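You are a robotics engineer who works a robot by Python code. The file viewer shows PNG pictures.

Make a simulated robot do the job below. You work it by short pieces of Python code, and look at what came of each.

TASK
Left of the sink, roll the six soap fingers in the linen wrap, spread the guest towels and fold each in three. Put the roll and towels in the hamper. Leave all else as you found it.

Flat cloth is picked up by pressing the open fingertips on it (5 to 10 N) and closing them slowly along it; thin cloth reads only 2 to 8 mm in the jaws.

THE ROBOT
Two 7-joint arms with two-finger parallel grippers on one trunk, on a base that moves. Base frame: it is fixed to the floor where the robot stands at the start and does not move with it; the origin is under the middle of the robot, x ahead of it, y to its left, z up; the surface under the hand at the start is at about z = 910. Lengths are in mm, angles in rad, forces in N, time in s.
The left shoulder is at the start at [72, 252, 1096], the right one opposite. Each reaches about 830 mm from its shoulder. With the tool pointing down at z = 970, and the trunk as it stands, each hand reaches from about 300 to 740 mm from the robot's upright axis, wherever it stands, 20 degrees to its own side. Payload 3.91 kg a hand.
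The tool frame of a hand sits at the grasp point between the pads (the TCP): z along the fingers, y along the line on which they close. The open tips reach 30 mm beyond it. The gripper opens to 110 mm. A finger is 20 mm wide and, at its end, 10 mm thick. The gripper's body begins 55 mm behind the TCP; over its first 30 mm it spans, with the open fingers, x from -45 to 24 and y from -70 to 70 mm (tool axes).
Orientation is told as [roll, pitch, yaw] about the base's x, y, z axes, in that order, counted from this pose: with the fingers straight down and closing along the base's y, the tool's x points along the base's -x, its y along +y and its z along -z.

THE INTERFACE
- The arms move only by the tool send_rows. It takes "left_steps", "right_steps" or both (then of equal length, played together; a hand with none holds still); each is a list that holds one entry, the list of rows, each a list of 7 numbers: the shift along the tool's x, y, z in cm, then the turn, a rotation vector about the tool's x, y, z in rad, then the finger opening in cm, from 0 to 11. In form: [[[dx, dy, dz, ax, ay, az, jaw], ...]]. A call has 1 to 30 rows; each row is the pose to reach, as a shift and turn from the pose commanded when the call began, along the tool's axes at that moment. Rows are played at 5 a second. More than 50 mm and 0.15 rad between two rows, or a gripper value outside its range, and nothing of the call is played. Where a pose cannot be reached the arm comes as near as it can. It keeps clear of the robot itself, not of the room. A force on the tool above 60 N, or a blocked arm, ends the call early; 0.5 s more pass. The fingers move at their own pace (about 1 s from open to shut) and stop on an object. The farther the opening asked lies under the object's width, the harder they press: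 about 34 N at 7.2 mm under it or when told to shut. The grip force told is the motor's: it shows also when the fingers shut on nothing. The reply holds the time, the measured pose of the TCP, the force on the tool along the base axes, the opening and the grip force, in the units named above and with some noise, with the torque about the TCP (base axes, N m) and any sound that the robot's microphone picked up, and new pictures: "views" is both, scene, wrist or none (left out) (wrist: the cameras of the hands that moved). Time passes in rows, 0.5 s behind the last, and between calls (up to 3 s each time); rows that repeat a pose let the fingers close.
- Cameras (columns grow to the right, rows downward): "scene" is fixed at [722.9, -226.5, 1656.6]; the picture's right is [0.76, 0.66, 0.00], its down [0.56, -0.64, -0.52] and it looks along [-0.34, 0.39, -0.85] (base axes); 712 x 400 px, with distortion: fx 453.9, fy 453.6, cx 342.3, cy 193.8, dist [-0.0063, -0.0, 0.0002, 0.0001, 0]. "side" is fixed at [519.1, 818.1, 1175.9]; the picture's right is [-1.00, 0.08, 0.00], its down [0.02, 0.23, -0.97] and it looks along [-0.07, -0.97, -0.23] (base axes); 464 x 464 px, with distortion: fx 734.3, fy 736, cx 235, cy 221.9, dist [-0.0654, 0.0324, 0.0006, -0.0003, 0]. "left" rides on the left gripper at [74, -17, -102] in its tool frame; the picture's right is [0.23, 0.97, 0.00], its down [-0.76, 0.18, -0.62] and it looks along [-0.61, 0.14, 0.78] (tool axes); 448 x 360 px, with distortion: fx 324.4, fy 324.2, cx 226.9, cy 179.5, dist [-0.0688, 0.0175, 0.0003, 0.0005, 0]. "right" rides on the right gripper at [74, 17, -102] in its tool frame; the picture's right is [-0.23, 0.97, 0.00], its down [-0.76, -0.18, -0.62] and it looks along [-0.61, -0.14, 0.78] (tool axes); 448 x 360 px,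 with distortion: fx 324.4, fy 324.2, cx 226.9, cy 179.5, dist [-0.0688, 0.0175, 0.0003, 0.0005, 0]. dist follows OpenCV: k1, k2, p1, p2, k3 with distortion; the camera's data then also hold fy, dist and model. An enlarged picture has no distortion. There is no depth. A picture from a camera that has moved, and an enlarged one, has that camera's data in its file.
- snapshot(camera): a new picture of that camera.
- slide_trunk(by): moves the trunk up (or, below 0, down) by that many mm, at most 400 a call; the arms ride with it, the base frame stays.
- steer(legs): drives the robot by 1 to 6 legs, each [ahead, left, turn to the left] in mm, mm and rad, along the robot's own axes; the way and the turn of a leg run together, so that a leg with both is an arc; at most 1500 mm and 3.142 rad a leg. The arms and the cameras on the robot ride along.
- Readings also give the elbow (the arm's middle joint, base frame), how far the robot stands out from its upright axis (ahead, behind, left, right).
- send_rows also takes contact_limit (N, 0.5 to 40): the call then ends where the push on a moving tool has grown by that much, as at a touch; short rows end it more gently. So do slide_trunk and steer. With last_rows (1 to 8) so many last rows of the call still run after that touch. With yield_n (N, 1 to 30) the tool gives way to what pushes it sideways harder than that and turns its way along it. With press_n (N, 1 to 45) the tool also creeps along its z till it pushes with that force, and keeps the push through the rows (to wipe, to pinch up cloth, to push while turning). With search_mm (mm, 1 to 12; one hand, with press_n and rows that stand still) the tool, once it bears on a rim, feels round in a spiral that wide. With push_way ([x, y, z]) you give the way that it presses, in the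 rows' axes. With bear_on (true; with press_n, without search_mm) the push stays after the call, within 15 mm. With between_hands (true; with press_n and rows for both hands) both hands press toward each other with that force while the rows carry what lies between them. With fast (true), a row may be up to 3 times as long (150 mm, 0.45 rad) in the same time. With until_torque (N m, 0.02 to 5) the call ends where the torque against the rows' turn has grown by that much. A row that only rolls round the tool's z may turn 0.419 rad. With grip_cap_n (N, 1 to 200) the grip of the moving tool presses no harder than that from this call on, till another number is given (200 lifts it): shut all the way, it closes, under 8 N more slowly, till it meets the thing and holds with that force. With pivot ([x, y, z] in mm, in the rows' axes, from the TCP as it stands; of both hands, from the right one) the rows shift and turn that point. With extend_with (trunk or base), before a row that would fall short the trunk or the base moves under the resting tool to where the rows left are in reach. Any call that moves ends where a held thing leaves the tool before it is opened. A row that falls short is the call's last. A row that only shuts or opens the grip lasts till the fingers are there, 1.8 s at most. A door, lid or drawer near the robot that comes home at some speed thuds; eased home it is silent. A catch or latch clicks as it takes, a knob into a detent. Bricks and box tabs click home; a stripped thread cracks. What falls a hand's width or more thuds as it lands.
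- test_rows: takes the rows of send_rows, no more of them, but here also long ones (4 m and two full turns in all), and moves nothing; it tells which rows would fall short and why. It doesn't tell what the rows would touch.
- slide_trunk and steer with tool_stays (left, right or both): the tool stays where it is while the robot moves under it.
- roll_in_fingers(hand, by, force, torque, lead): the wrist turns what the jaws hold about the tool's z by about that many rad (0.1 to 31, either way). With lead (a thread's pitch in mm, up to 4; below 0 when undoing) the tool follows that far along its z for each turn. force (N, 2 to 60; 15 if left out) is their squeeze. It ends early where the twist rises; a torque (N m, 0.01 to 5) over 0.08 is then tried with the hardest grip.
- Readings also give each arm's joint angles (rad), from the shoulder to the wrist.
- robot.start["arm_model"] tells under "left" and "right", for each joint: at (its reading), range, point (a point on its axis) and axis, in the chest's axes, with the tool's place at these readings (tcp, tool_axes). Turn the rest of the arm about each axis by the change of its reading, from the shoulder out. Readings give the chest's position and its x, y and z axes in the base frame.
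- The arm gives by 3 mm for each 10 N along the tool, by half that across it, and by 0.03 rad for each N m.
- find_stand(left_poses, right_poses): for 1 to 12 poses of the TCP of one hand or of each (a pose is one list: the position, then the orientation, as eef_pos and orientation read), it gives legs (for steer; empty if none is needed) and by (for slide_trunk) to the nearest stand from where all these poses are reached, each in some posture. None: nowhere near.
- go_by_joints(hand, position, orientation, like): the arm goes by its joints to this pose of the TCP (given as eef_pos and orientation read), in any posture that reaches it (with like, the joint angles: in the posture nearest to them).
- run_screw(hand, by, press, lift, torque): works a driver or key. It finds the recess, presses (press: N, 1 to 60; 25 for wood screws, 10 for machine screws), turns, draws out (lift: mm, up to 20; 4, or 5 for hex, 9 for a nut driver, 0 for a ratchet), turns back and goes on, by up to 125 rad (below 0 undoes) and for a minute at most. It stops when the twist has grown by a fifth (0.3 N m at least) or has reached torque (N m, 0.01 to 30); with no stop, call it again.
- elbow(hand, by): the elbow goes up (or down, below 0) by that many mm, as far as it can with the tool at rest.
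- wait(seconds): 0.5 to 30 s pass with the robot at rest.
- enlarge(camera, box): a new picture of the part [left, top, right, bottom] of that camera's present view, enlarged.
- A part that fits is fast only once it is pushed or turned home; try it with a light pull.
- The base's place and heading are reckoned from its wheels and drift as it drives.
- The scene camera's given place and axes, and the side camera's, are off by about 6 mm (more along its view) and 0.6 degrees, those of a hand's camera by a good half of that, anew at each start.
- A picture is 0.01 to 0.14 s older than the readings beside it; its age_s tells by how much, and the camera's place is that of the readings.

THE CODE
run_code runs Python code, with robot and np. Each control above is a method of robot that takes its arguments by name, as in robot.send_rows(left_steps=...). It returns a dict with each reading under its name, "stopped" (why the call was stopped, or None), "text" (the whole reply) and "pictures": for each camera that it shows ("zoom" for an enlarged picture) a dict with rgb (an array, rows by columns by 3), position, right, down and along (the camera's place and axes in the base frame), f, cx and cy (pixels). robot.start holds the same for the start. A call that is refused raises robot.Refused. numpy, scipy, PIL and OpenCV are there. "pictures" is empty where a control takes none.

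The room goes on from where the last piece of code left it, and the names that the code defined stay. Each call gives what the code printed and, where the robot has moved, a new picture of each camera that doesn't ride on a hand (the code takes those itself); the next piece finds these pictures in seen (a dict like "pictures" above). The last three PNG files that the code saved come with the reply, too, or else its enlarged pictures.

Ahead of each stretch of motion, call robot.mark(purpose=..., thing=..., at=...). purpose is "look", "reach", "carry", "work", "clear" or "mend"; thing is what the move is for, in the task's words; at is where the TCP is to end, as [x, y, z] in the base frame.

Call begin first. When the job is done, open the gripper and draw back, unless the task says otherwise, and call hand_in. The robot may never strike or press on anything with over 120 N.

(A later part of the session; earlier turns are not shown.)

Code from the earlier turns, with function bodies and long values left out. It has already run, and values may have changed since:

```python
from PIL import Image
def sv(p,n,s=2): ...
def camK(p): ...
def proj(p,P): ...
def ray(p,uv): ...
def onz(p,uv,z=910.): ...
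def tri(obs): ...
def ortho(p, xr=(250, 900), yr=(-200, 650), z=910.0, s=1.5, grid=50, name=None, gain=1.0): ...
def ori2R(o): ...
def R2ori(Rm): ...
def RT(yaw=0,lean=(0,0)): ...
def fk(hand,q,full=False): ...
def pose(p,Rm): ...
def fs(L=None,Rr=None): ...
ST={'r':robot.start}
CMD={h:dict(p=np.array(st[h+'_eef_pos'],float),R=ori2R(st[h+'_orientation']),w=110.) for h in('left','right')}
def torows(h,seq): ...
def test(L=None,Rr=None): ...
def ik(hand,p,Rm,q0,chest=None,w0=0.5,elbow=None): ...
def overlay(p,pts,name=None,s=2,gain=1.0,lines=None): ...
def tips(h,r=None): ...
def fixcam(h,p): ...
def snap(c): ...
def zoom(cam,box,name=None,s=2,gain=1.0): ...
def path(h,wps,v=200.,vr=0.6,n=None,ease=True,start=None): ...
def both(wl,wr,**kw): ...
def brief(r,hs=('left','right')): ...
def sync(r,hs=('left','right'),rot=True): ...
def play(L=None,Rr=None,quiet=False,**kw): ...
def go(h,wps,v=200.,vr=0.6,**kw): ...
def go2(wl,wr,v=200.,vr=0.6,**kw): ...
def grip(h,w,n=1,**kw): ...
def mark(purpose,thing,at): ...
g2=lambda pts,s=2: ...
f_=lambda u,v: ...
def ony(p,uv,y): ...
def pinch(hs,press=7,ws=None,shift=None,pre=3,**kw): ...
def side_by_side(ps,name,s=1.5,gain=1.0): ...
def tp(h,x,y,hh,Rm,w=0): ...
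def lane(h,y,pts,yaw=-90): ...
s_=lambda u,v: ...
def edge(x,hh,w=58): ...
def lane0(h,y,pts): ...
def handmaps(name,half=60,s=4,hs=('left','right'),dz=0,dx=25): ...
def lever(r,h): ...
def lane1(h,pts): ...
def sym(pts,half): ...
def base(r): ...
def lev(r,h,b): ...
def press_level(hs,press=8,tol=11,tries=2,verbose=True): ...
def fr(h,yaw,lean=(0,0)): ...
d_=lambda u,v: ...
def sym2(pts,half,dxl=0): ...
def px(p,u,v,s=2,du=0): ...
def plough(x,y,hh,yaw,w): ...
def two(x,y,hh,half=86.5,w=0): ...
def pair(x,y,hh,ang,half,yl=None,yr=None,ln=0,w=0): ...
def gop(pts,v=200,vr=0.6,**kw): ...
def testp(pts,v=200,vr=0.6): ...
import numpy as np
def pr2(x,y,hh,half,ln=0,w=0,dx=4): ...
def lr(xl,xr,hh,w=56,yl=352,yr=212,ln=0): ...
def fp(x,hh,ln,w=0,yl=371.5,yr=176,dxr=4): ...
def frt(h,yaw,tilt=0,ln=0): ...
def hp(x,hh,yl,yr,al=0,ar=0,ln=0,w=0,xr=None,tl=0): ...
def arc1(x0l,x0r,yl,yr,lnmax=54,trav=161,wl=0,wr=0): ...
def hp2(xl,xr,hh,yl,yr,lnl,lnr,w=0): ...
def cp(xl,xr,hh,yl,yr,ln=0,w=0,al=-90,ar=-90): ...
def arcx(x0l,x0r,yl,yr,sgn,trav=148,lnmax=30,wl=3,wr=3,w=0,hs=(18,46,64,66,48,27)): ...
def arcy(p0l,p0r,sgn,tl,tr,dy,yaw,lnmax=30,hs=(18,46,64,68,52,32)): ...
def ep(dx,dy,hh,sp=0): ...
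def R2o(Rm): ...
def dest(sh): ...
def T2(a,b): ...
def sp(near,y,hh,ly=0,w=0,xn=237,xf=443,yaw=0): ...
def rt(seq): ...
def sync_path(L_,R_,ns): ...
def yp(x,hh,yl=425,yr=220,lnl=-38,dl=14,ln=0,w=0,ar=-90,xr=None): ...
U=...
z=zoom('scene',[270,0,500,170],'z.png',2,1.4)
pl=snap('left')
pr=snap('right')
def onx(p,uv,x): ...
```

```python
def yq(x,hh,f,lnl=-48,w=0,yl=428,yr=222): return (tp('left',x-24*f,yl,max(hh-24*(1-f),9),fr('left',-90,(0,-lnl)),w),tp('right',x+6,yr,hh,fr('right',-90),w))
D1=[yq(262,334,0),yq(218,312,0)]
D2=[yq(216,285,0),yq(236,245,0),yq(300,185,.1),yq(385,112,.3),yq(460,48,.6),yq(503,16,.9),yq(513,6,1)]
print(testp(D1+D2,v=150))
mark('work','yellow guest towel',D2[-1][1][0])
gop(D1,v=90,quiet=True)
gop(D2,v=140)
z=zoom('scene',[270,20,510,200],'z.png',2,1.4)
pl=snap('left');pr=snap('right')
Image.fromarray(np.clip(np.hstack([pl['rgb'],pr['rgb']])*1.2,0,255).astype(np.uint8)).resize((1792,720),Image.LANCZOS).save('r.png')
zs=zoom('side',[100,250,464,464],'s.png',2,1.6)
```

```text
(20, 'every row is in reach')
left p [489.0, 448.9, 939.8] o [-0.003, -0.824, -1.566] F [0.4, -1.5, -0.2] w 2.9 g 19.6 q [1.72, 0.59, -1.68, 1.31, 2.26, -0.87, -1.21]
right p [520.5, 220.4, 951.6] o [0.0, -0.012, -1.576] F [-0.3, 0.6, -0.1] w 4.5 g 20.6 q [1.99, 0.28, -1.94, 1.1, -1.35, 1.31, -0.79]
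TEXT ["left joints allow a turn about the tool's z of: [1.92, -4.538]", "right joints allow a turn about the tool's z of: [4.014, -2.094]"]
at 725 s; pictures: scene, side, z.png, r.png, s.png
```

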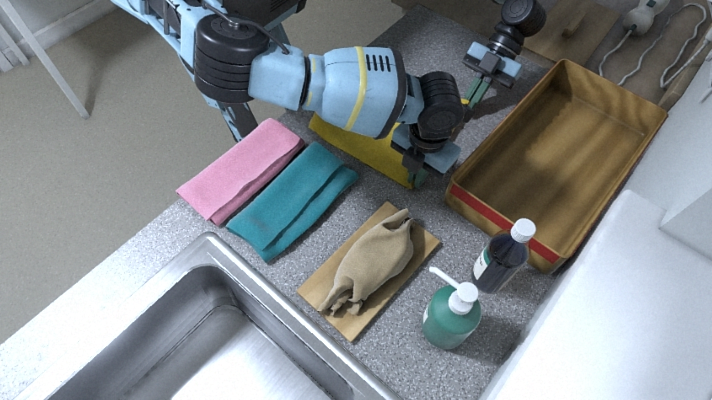

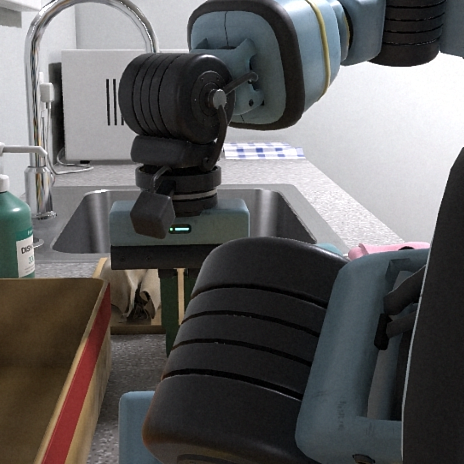

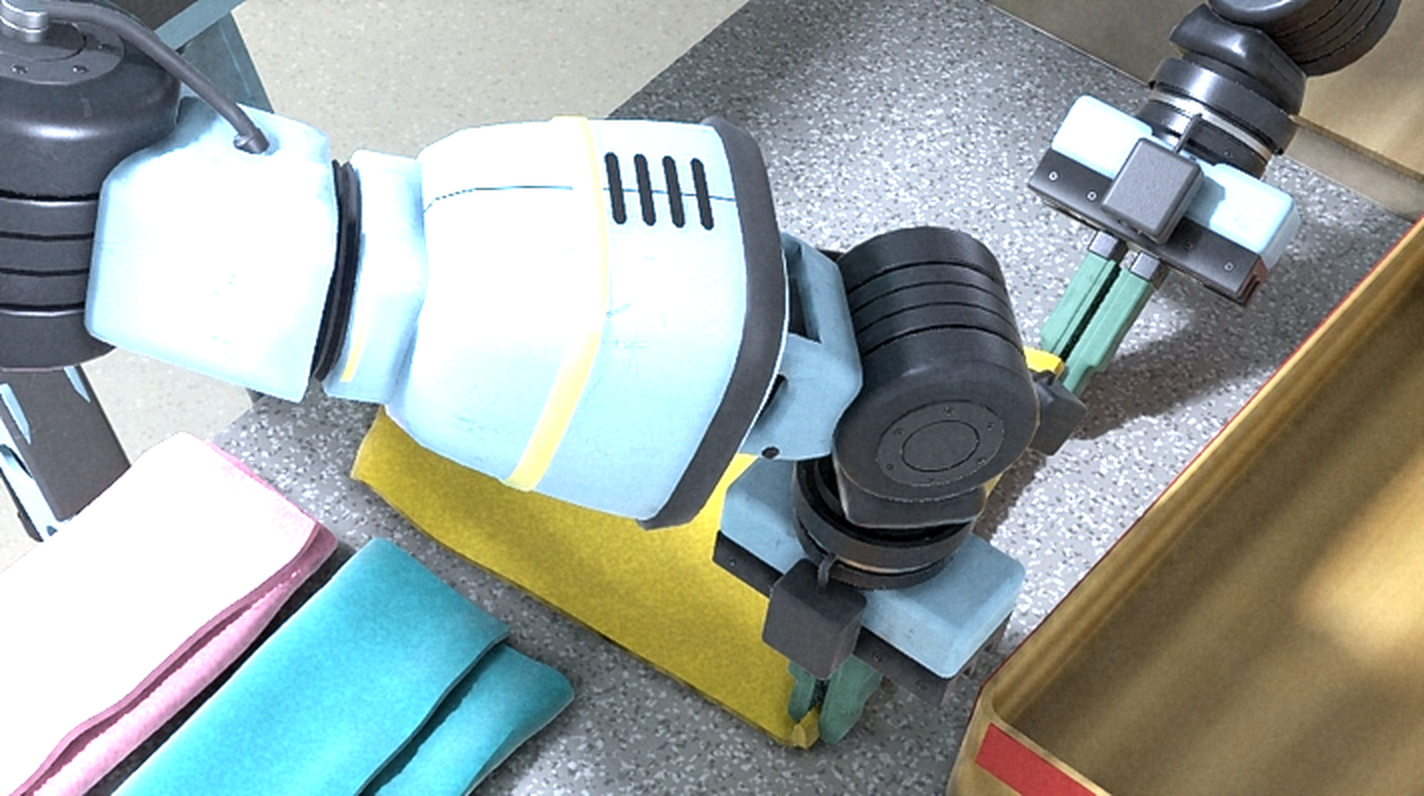

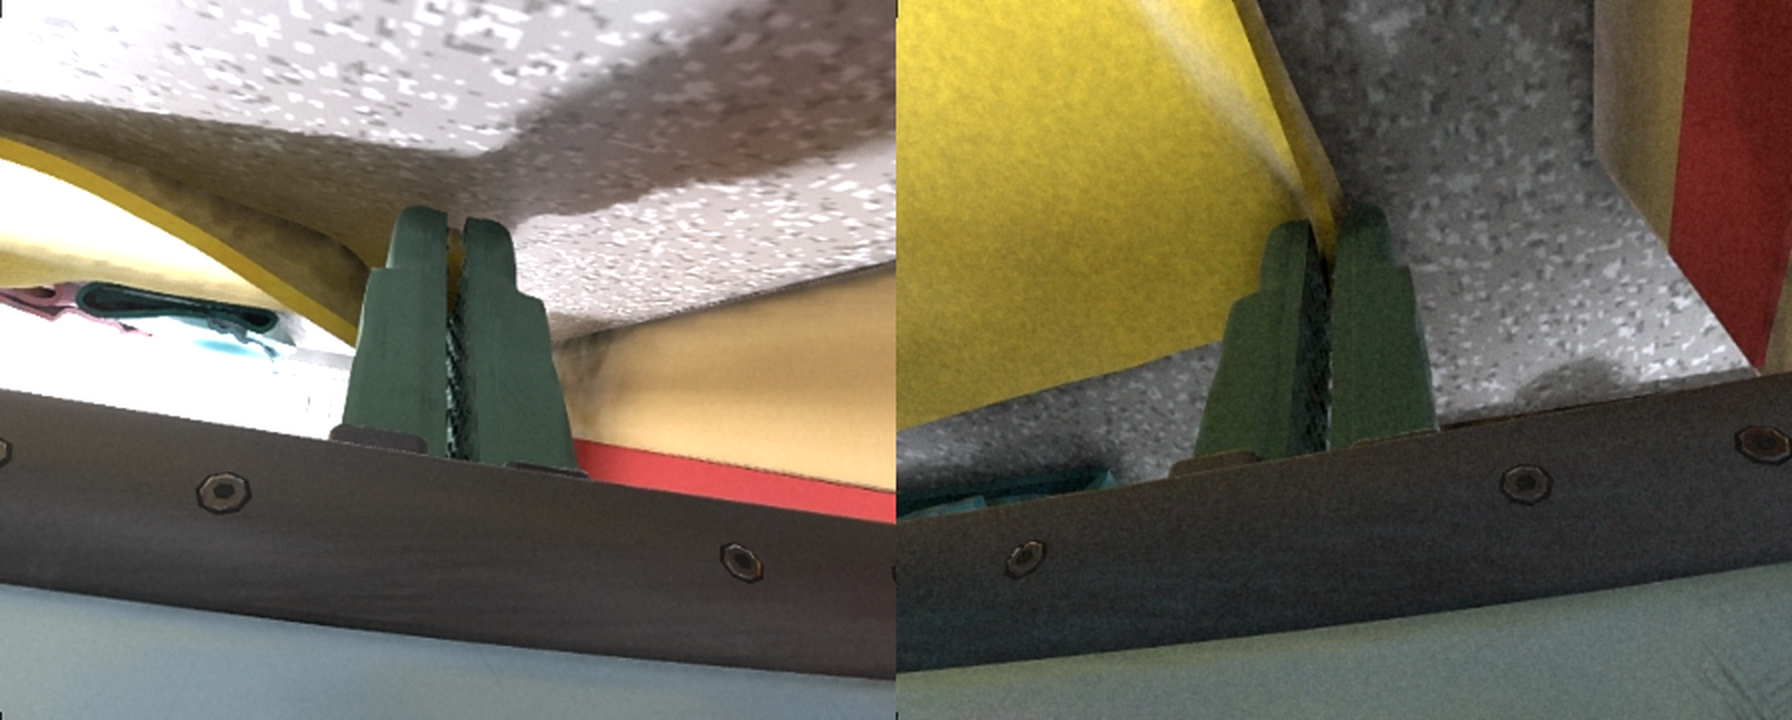

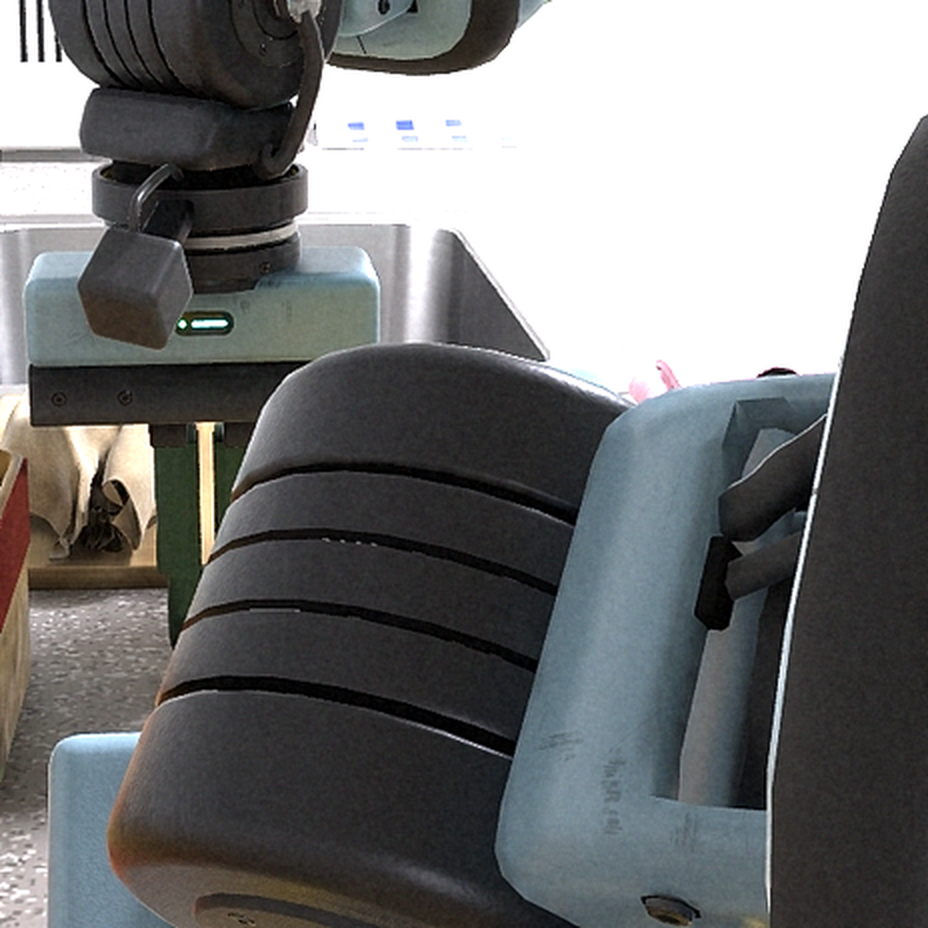

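```python
import inspect
p=zoom('scene',[270,30,500,210],'a.png',s=4)
p2=zoom('side',[220,250,464,464],'b.png',s=4)
ps=snap('scene')
im=ortho(ps,xr=(150,850),yr=(-150,700),z=912,s=1.3,name='c.png')
r=ST['r']; brief(r)
print(tips('left'),tips('right'))
```

```text
left p [489.0, 448.9, 939.8] o [-0.003, -0.824, -1.566] F [0.4, -1.5, -0.2] w 2.9 g 19.6 q [1.72, 0.59, -1.68, 1.31, 2.26, -0.87, -1.21]
right p [520.5, 220.4, 951.6] o [0.0, -0.012, -1.576] F [-0.3, 0.6, -0.1] w 4.5 g 20.6 q [1.99, 0.28, -1.94, 1.1, -1.35, 1.31, -0.79]
TEXT ["left joints allow a turn about the tool's z of: [1.92, -4.538]", "right joints allow a turn about the tool's z of: [4.014, -2.094]"]
[[490.43 433.68 912.08]
 [487.53 433.67 912.09]
 [490.5  420.09 926.76]
 [487.6  420.09 926.76]] [[522.8  230.03 921.48]
 [518.3  230.05 921.48]
 [522.7  210.03 921.72]
 [518.2  210.05 921.72]]
at 725 s; pictures: b.png, c.png
```

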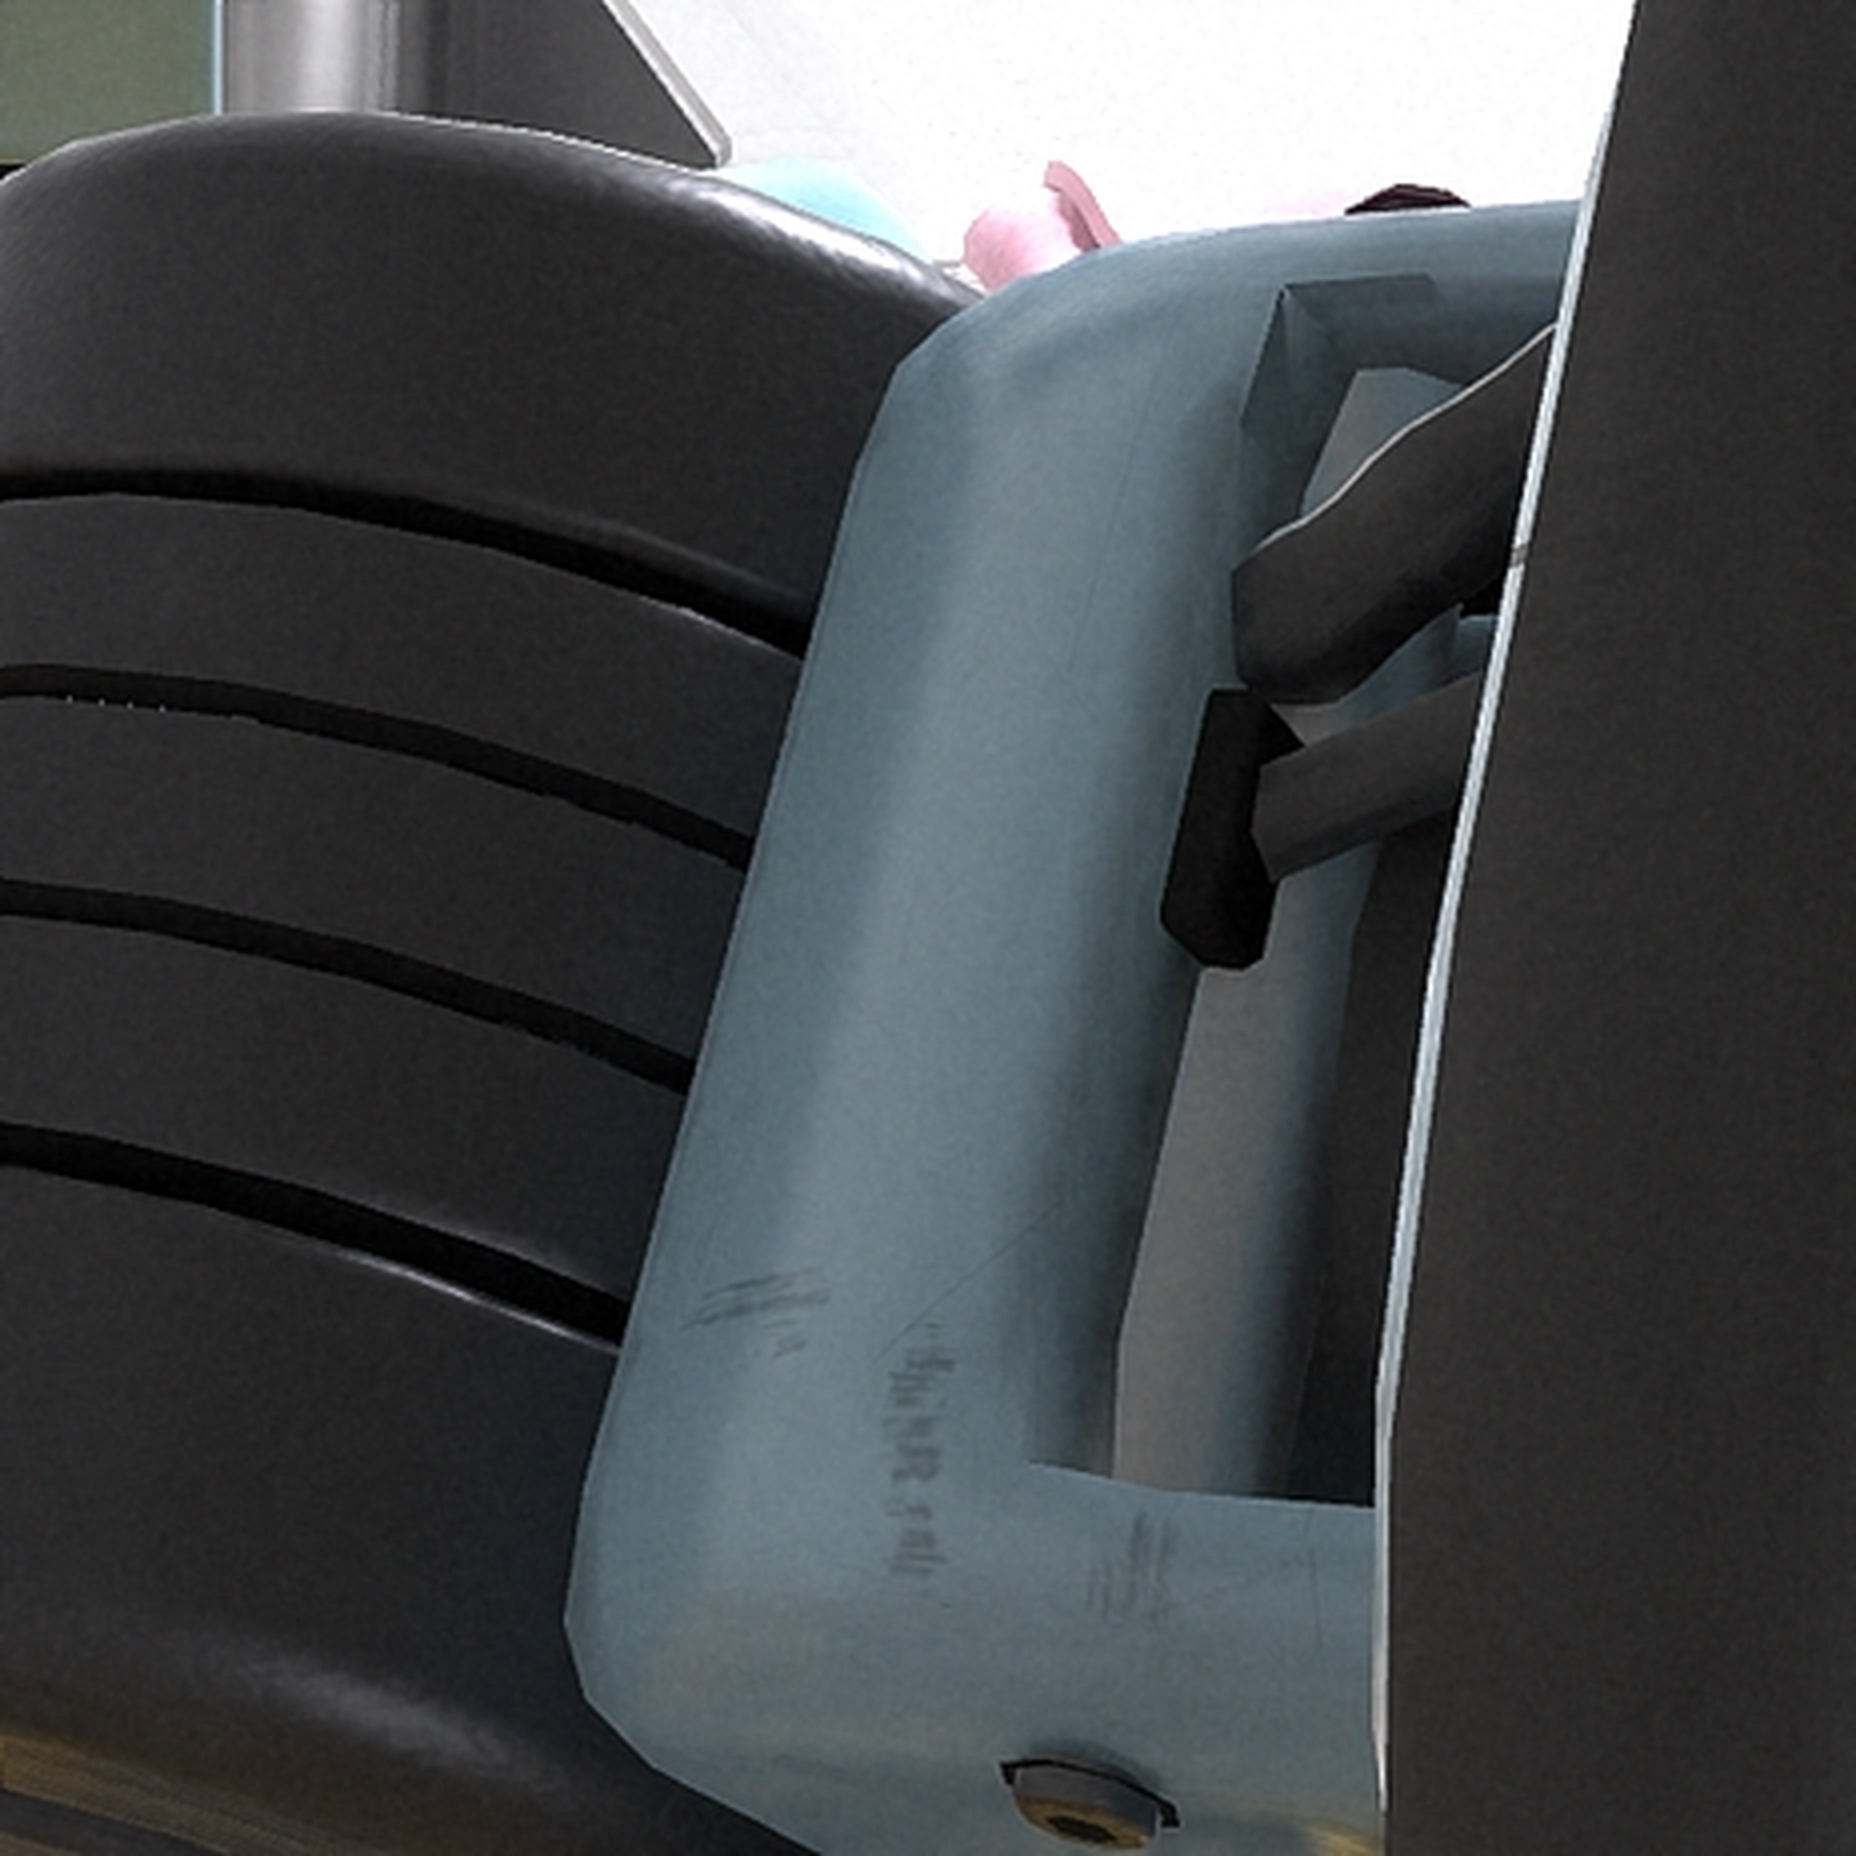

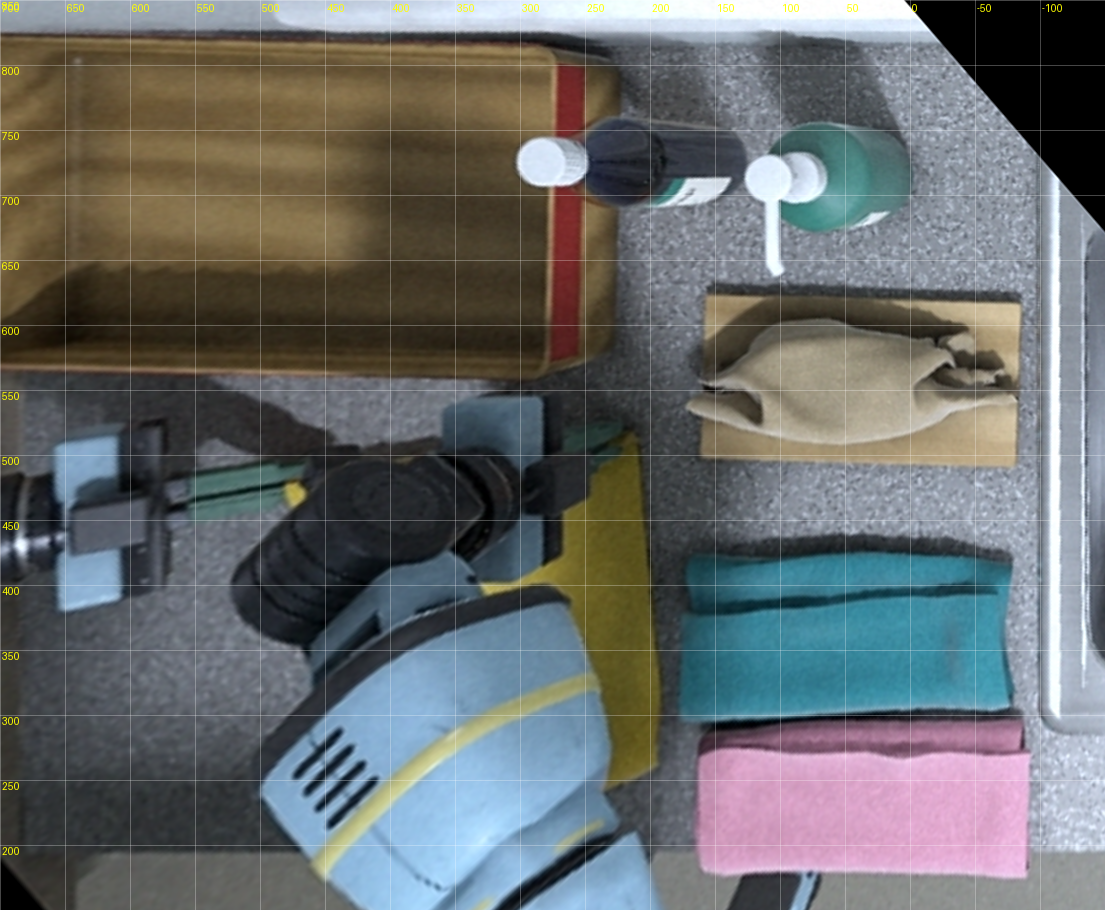

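```python
pl=snap('left'); pr=snap('right')
W=Image.new('RGB',(896*2,720))
W.paste(Image.fromarray(pl['rgb']).resize((896,720),Image.LANCZOS),(0,0)); W.paste(Image.fromarray(pr['rgb']).resize((896,720),Image.LANCZOS),(896,0)); W.save('a.png')
i1=ortho(pl,xr=(180,580),yr=(150,520),z=912,s=2.2,grid=50); i2=ortho(pr,xr=(180,580),yr=(150,520),z=915,s=2.2,grid=50)
W=Image.new('RGB',(i1.width*2,i1.height)); W.paste(i1,(0,0)); W.paste(i2,(i1.width,0)); W.save('b.png')
p=zoom('scene',[270,30,500,210],'c.png',s=1.5)
```

```text
at 725 s; pictures: a.png, b.png, c.png
```

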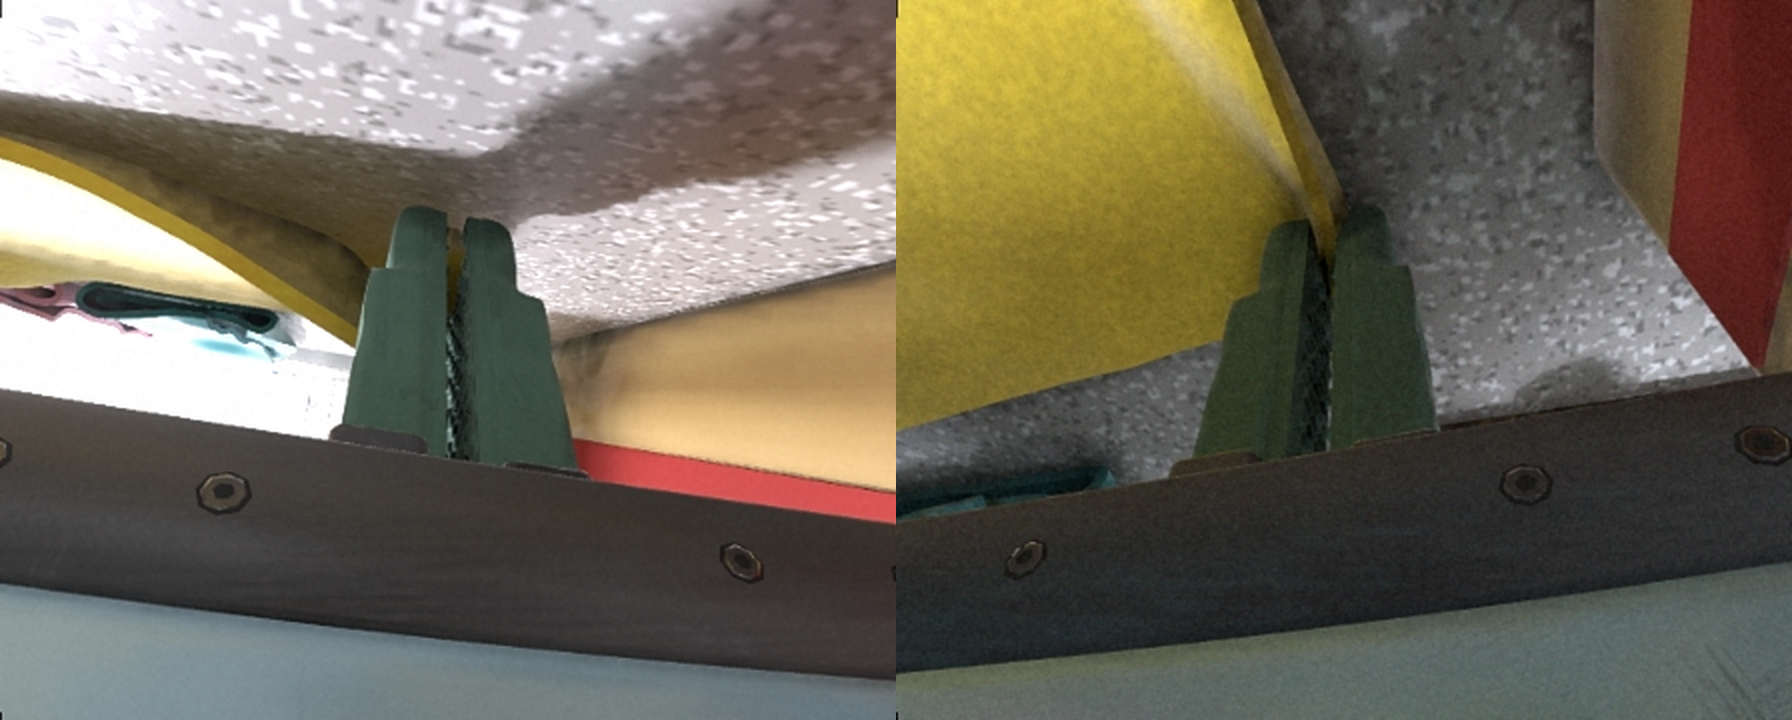

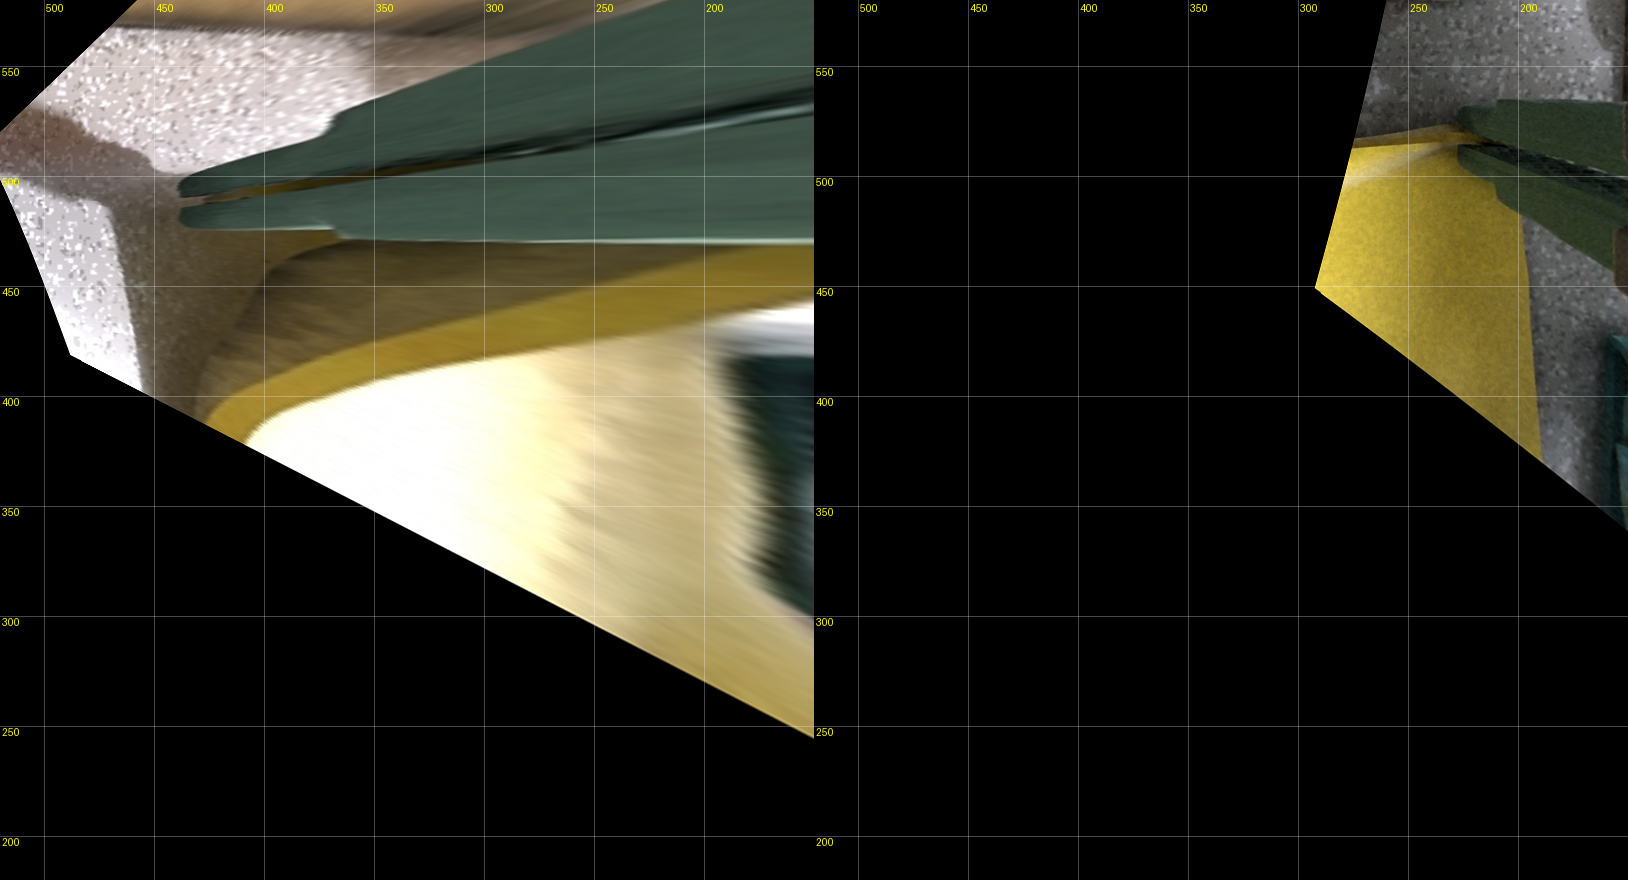

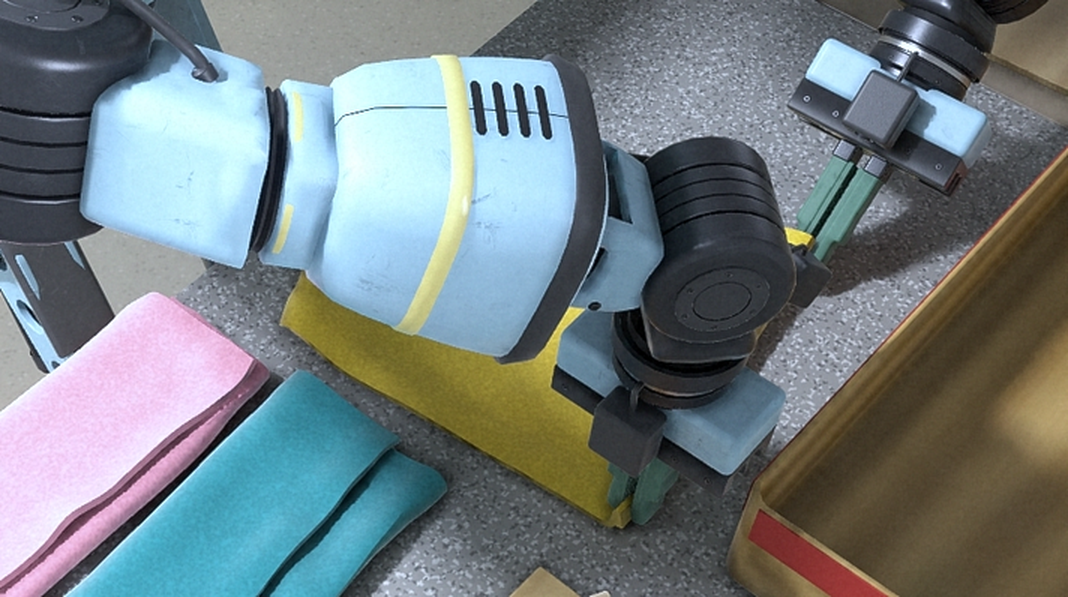

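```python
p=zoom('scene',[310,105,360,145],'a.png',s=1.5,gain=1.6)
p=zoom('scene',[300,90,420,200],None)
im=ortho(p,xr=(180,560),yr=(150,350),z=914,s=3,grid=20,name='b.png',gain=1.5)
```

```text
at 725 s; pictures: a.png, b.png
```

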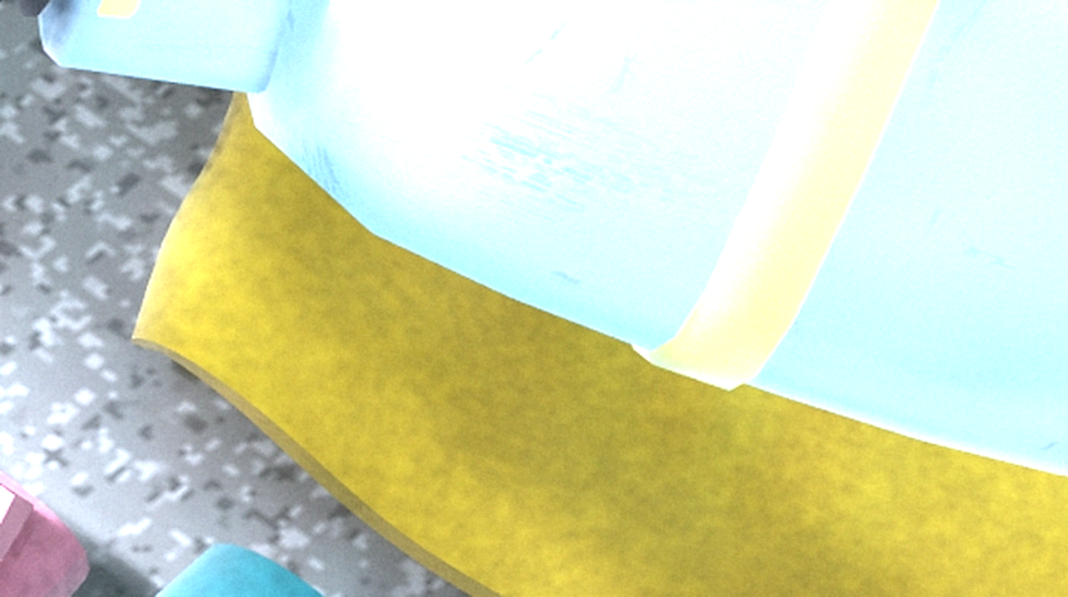

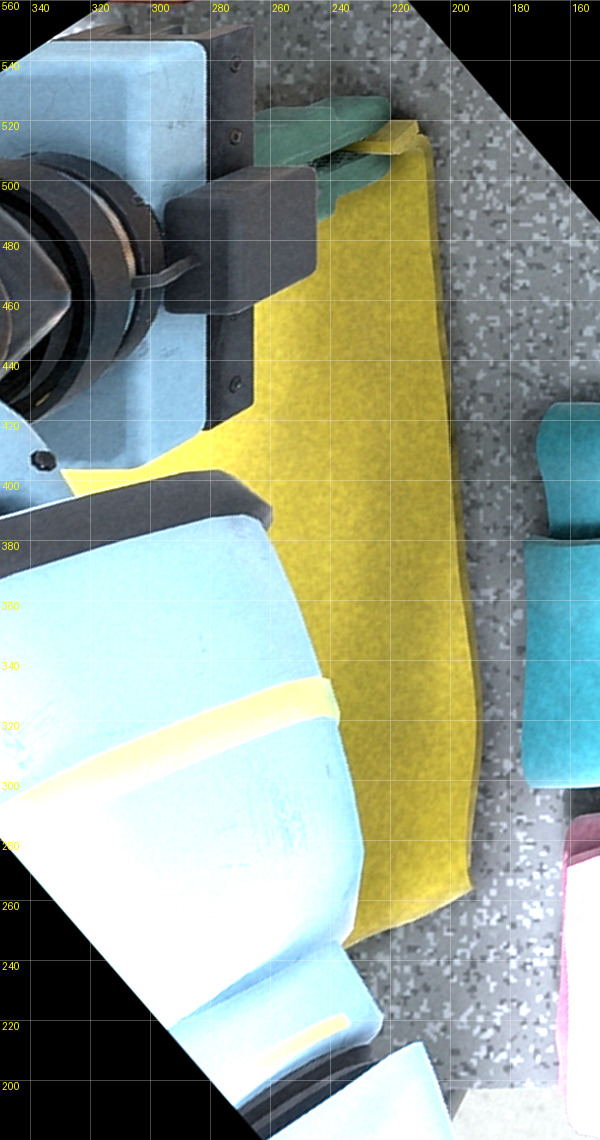

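```python
c=CMD['left']; 
def lp(x,y,hh,ln,w): return tp('left',x,y,hh,fr('left',-90,(0,ln)),w)
print(np.round(fr('left',-90,(0,-48)),2),np.round(fr('left',-90,(0,48)),2))
```

```text
[[-0.    1.    0.  ]
 [ 0.65  0.    0.76]
 [ 0.76  0.   -0.65]] [[-0.    1.    0.  ]
 [ 0.68  0.   -0.73]
 [-0.73 -0.   -0.68]]
at 725 s; pictures: none, as the robot has not moved
```

```python
mark('clear','yellow guest towel',(500,450,1010))
wl=[lp(489,427,9,48,24),lp(489,432,14,48,40),lp(489,462,48,36,40),lp(498,455,72,12,36),lp(502,445,72,0,34)]
r=go('left',wl,v=130,vr=0.6); brief(r,('left',))
p2=zoom('side',[180,230,464,464],'b.png',s=1.2)
p=zoom('scene',[270,30,500,210],'a.png',s=1.5)
pl=snap('left'); Image.fromarray(pl['rgb']).resize((896,720),Image.LANCZOS).save('c.png')
```

```text
left p [502.2, 444.0, 1012.6] o [0.002, 0.018, -1.566] F [0.5, 0.3, -0.7] w 34.0 g 0.0 q [2.15, 0.22, -2.02, 1.18, 1.94, -1.33, -0.7]
TEXT ["left joints allow a turn about the tool's z of: [2.269, -3.84]"]
left p [502.2, 444.0, 1012.6] o [0.002, 0.018, -1.566] F [0.5, 0.3, -0.7] w 34.0 g 0.0 q [2.15, 0.22, -2.02, 1.18, 1.94, -1.33, -0.7]
TEXT ["left joints allow a turn about the tool's z of: [2.269, -3.84]"]
at 727 s; pictures: scene, side, b.png, a.png, c.png
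```

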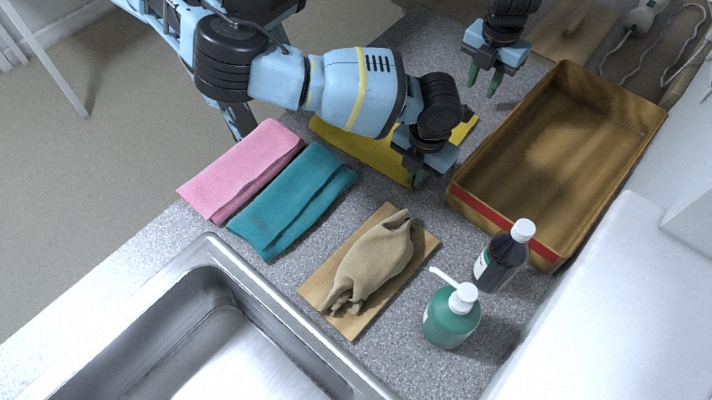

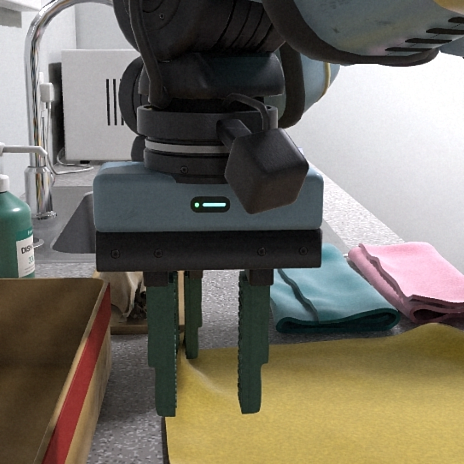

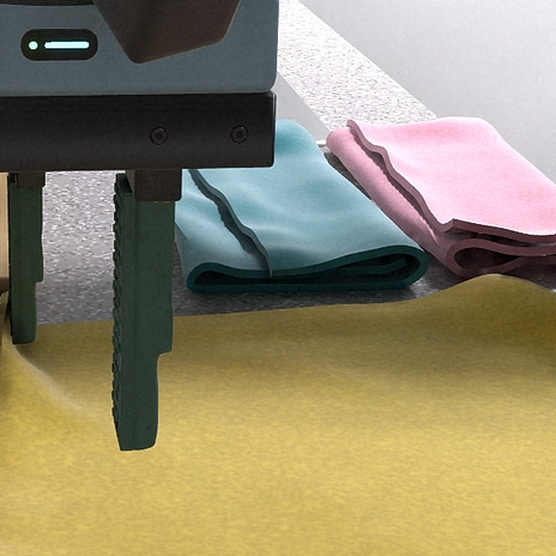

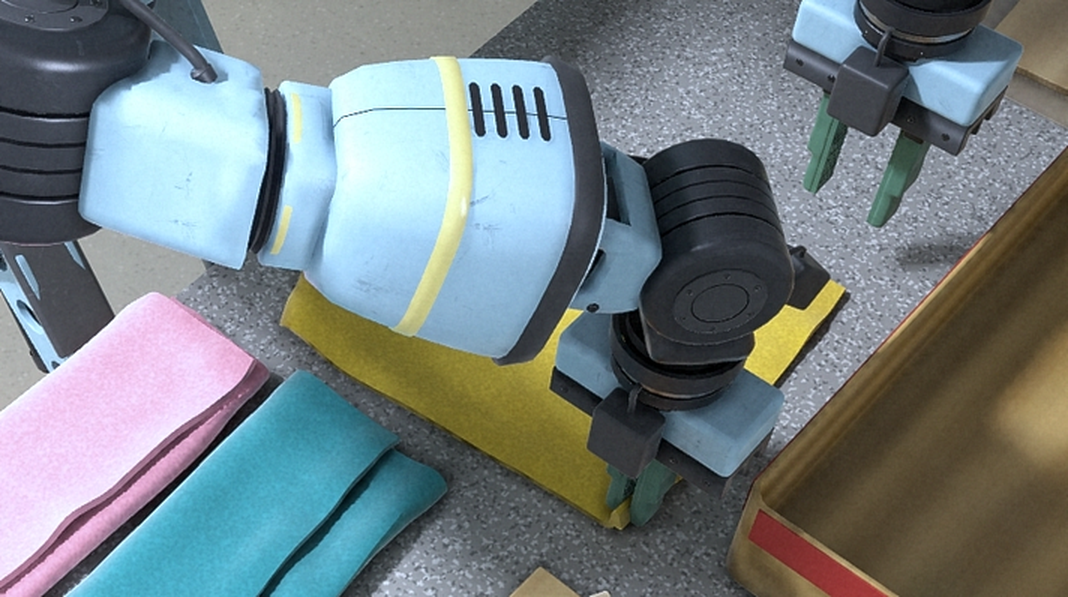

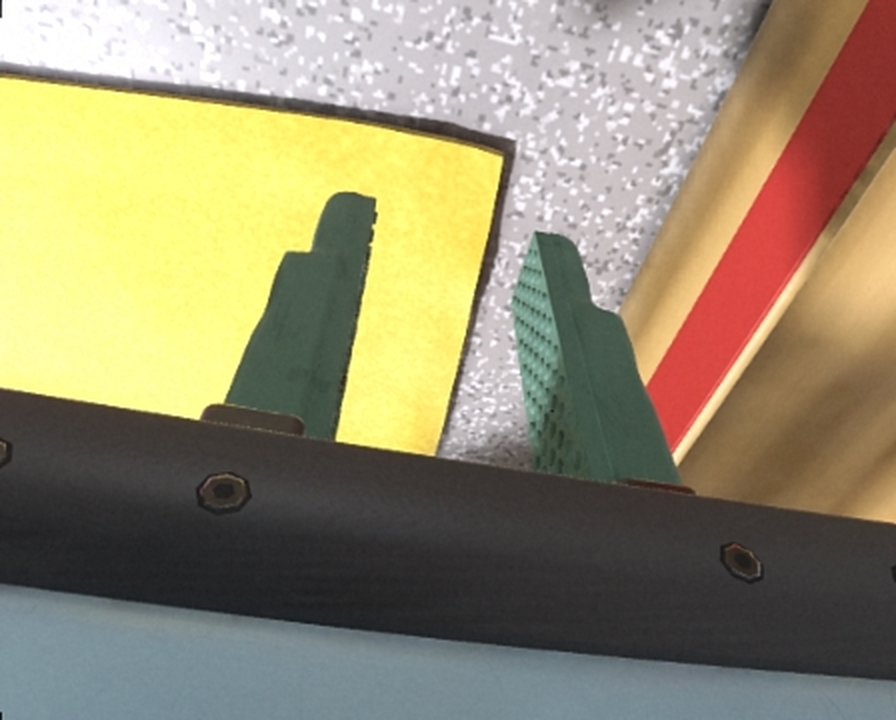

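```python
p2=zoom('side',[384,290,464,370],'b.png',s=1.6)
out=handmaps('a.png',half=80,s=4,dz=3,dx=-20)
for P in [(262,194,914),(300,193,925),(300,193,935),(320,190,914),(260,300,914)]:
    print(P,proj(p2,np.array([P],float))*1.6)
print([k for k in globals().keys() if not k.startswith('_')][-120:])
```

```text
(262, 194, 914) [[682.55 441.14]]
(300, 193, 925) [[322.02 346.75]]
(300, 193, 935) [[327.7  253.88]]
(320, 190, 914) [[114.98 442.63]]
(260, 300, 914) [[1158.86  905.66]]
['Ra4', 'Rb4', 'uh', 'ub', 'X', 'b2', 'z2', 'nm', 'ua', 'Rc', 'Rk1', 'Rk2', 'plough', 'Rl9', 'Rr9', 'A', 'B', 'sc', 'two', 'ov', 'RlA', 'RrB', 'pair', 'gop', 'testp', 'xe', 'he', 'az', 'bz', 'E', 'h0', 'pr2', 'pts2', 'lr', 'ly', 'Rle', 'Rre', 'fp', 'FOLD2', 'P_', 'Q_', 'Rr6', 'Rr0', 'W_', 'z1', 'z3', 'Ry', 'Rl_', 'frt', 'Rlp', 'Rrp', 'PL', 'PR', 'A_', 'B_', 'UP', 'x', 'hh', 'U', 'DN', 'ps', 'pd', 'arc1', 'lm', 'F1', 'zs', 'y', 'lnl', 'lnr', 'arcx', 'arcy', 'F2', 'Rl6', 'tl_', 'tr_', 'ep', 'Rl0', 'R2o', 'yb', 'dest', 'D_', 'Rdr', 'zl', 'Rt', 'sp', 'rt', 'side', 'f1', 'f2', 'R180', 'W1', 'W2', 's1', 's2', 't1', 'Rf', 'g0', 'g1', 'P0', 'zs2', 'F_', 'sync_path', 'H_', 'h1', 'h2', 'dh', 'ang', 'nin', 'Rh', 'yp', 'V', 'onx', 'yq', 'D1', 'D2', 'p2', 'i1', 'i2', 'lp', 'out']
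at 727 s; pictures: b.png, a.png
```

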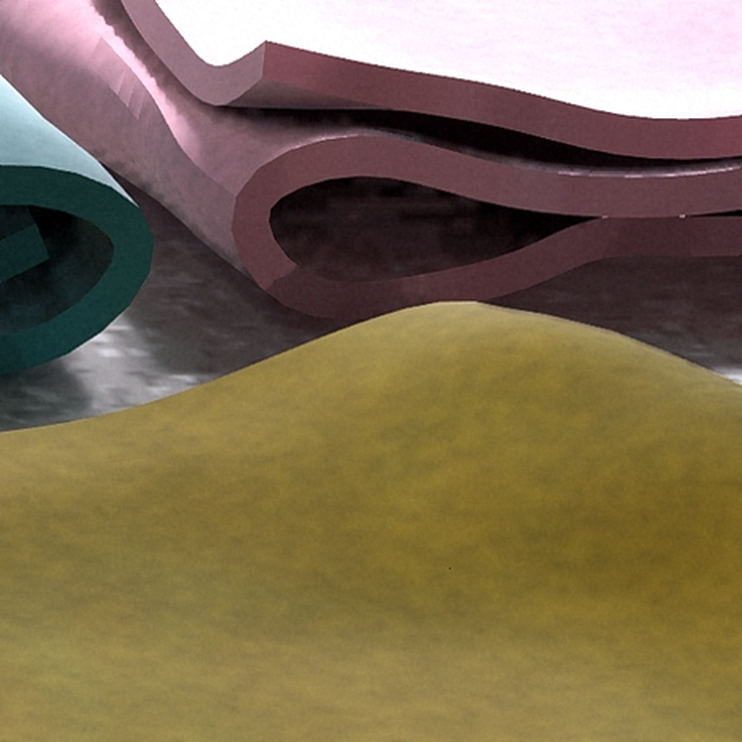

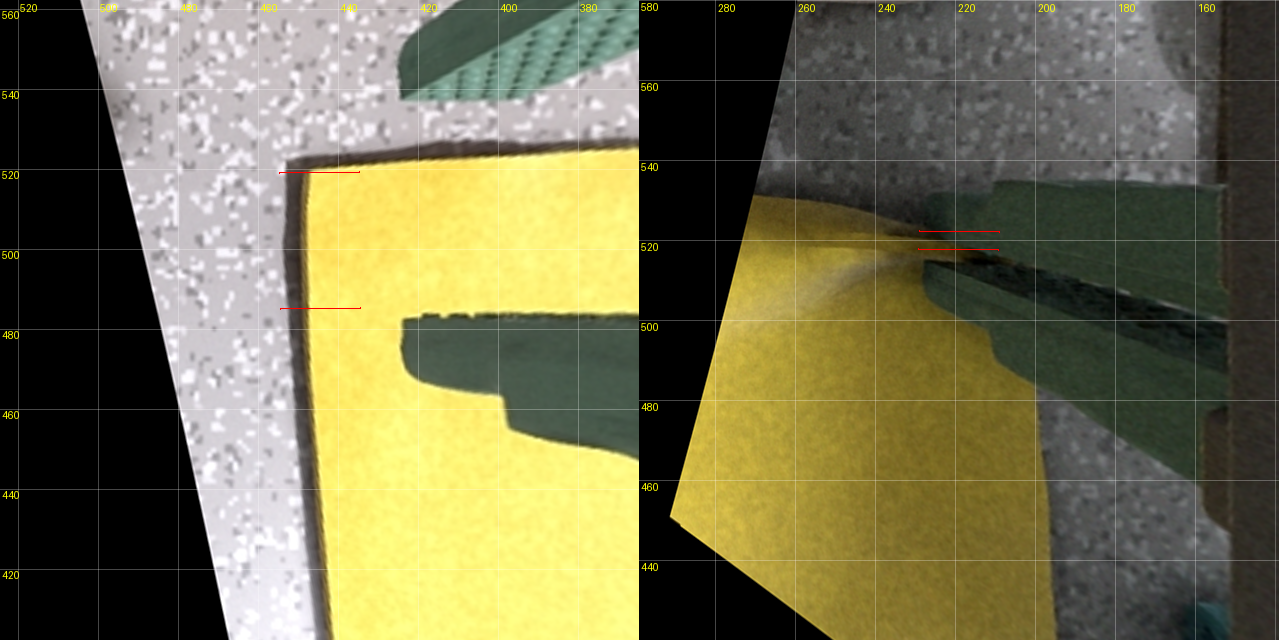

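```python
Lnow=(CMD['left']['p'].copy(),CMD['left']['R'],34)
def rp(x,y,hh,ln,w): return tp('right',x,y,hh,fr('right',-90,(ln,0)),w)
pts=[(Lnow,rp(524,221,9,0,26)),(Lnow,rp(526,221,40,0,34)),cp(440,455,72,432,220,0,34),cp(250,262,70,410,216,-2,34)]
print(testp(pts,v=220))
```

```text
(10, 'every row is in reach')
at 727 s; pictures: scene, side
```

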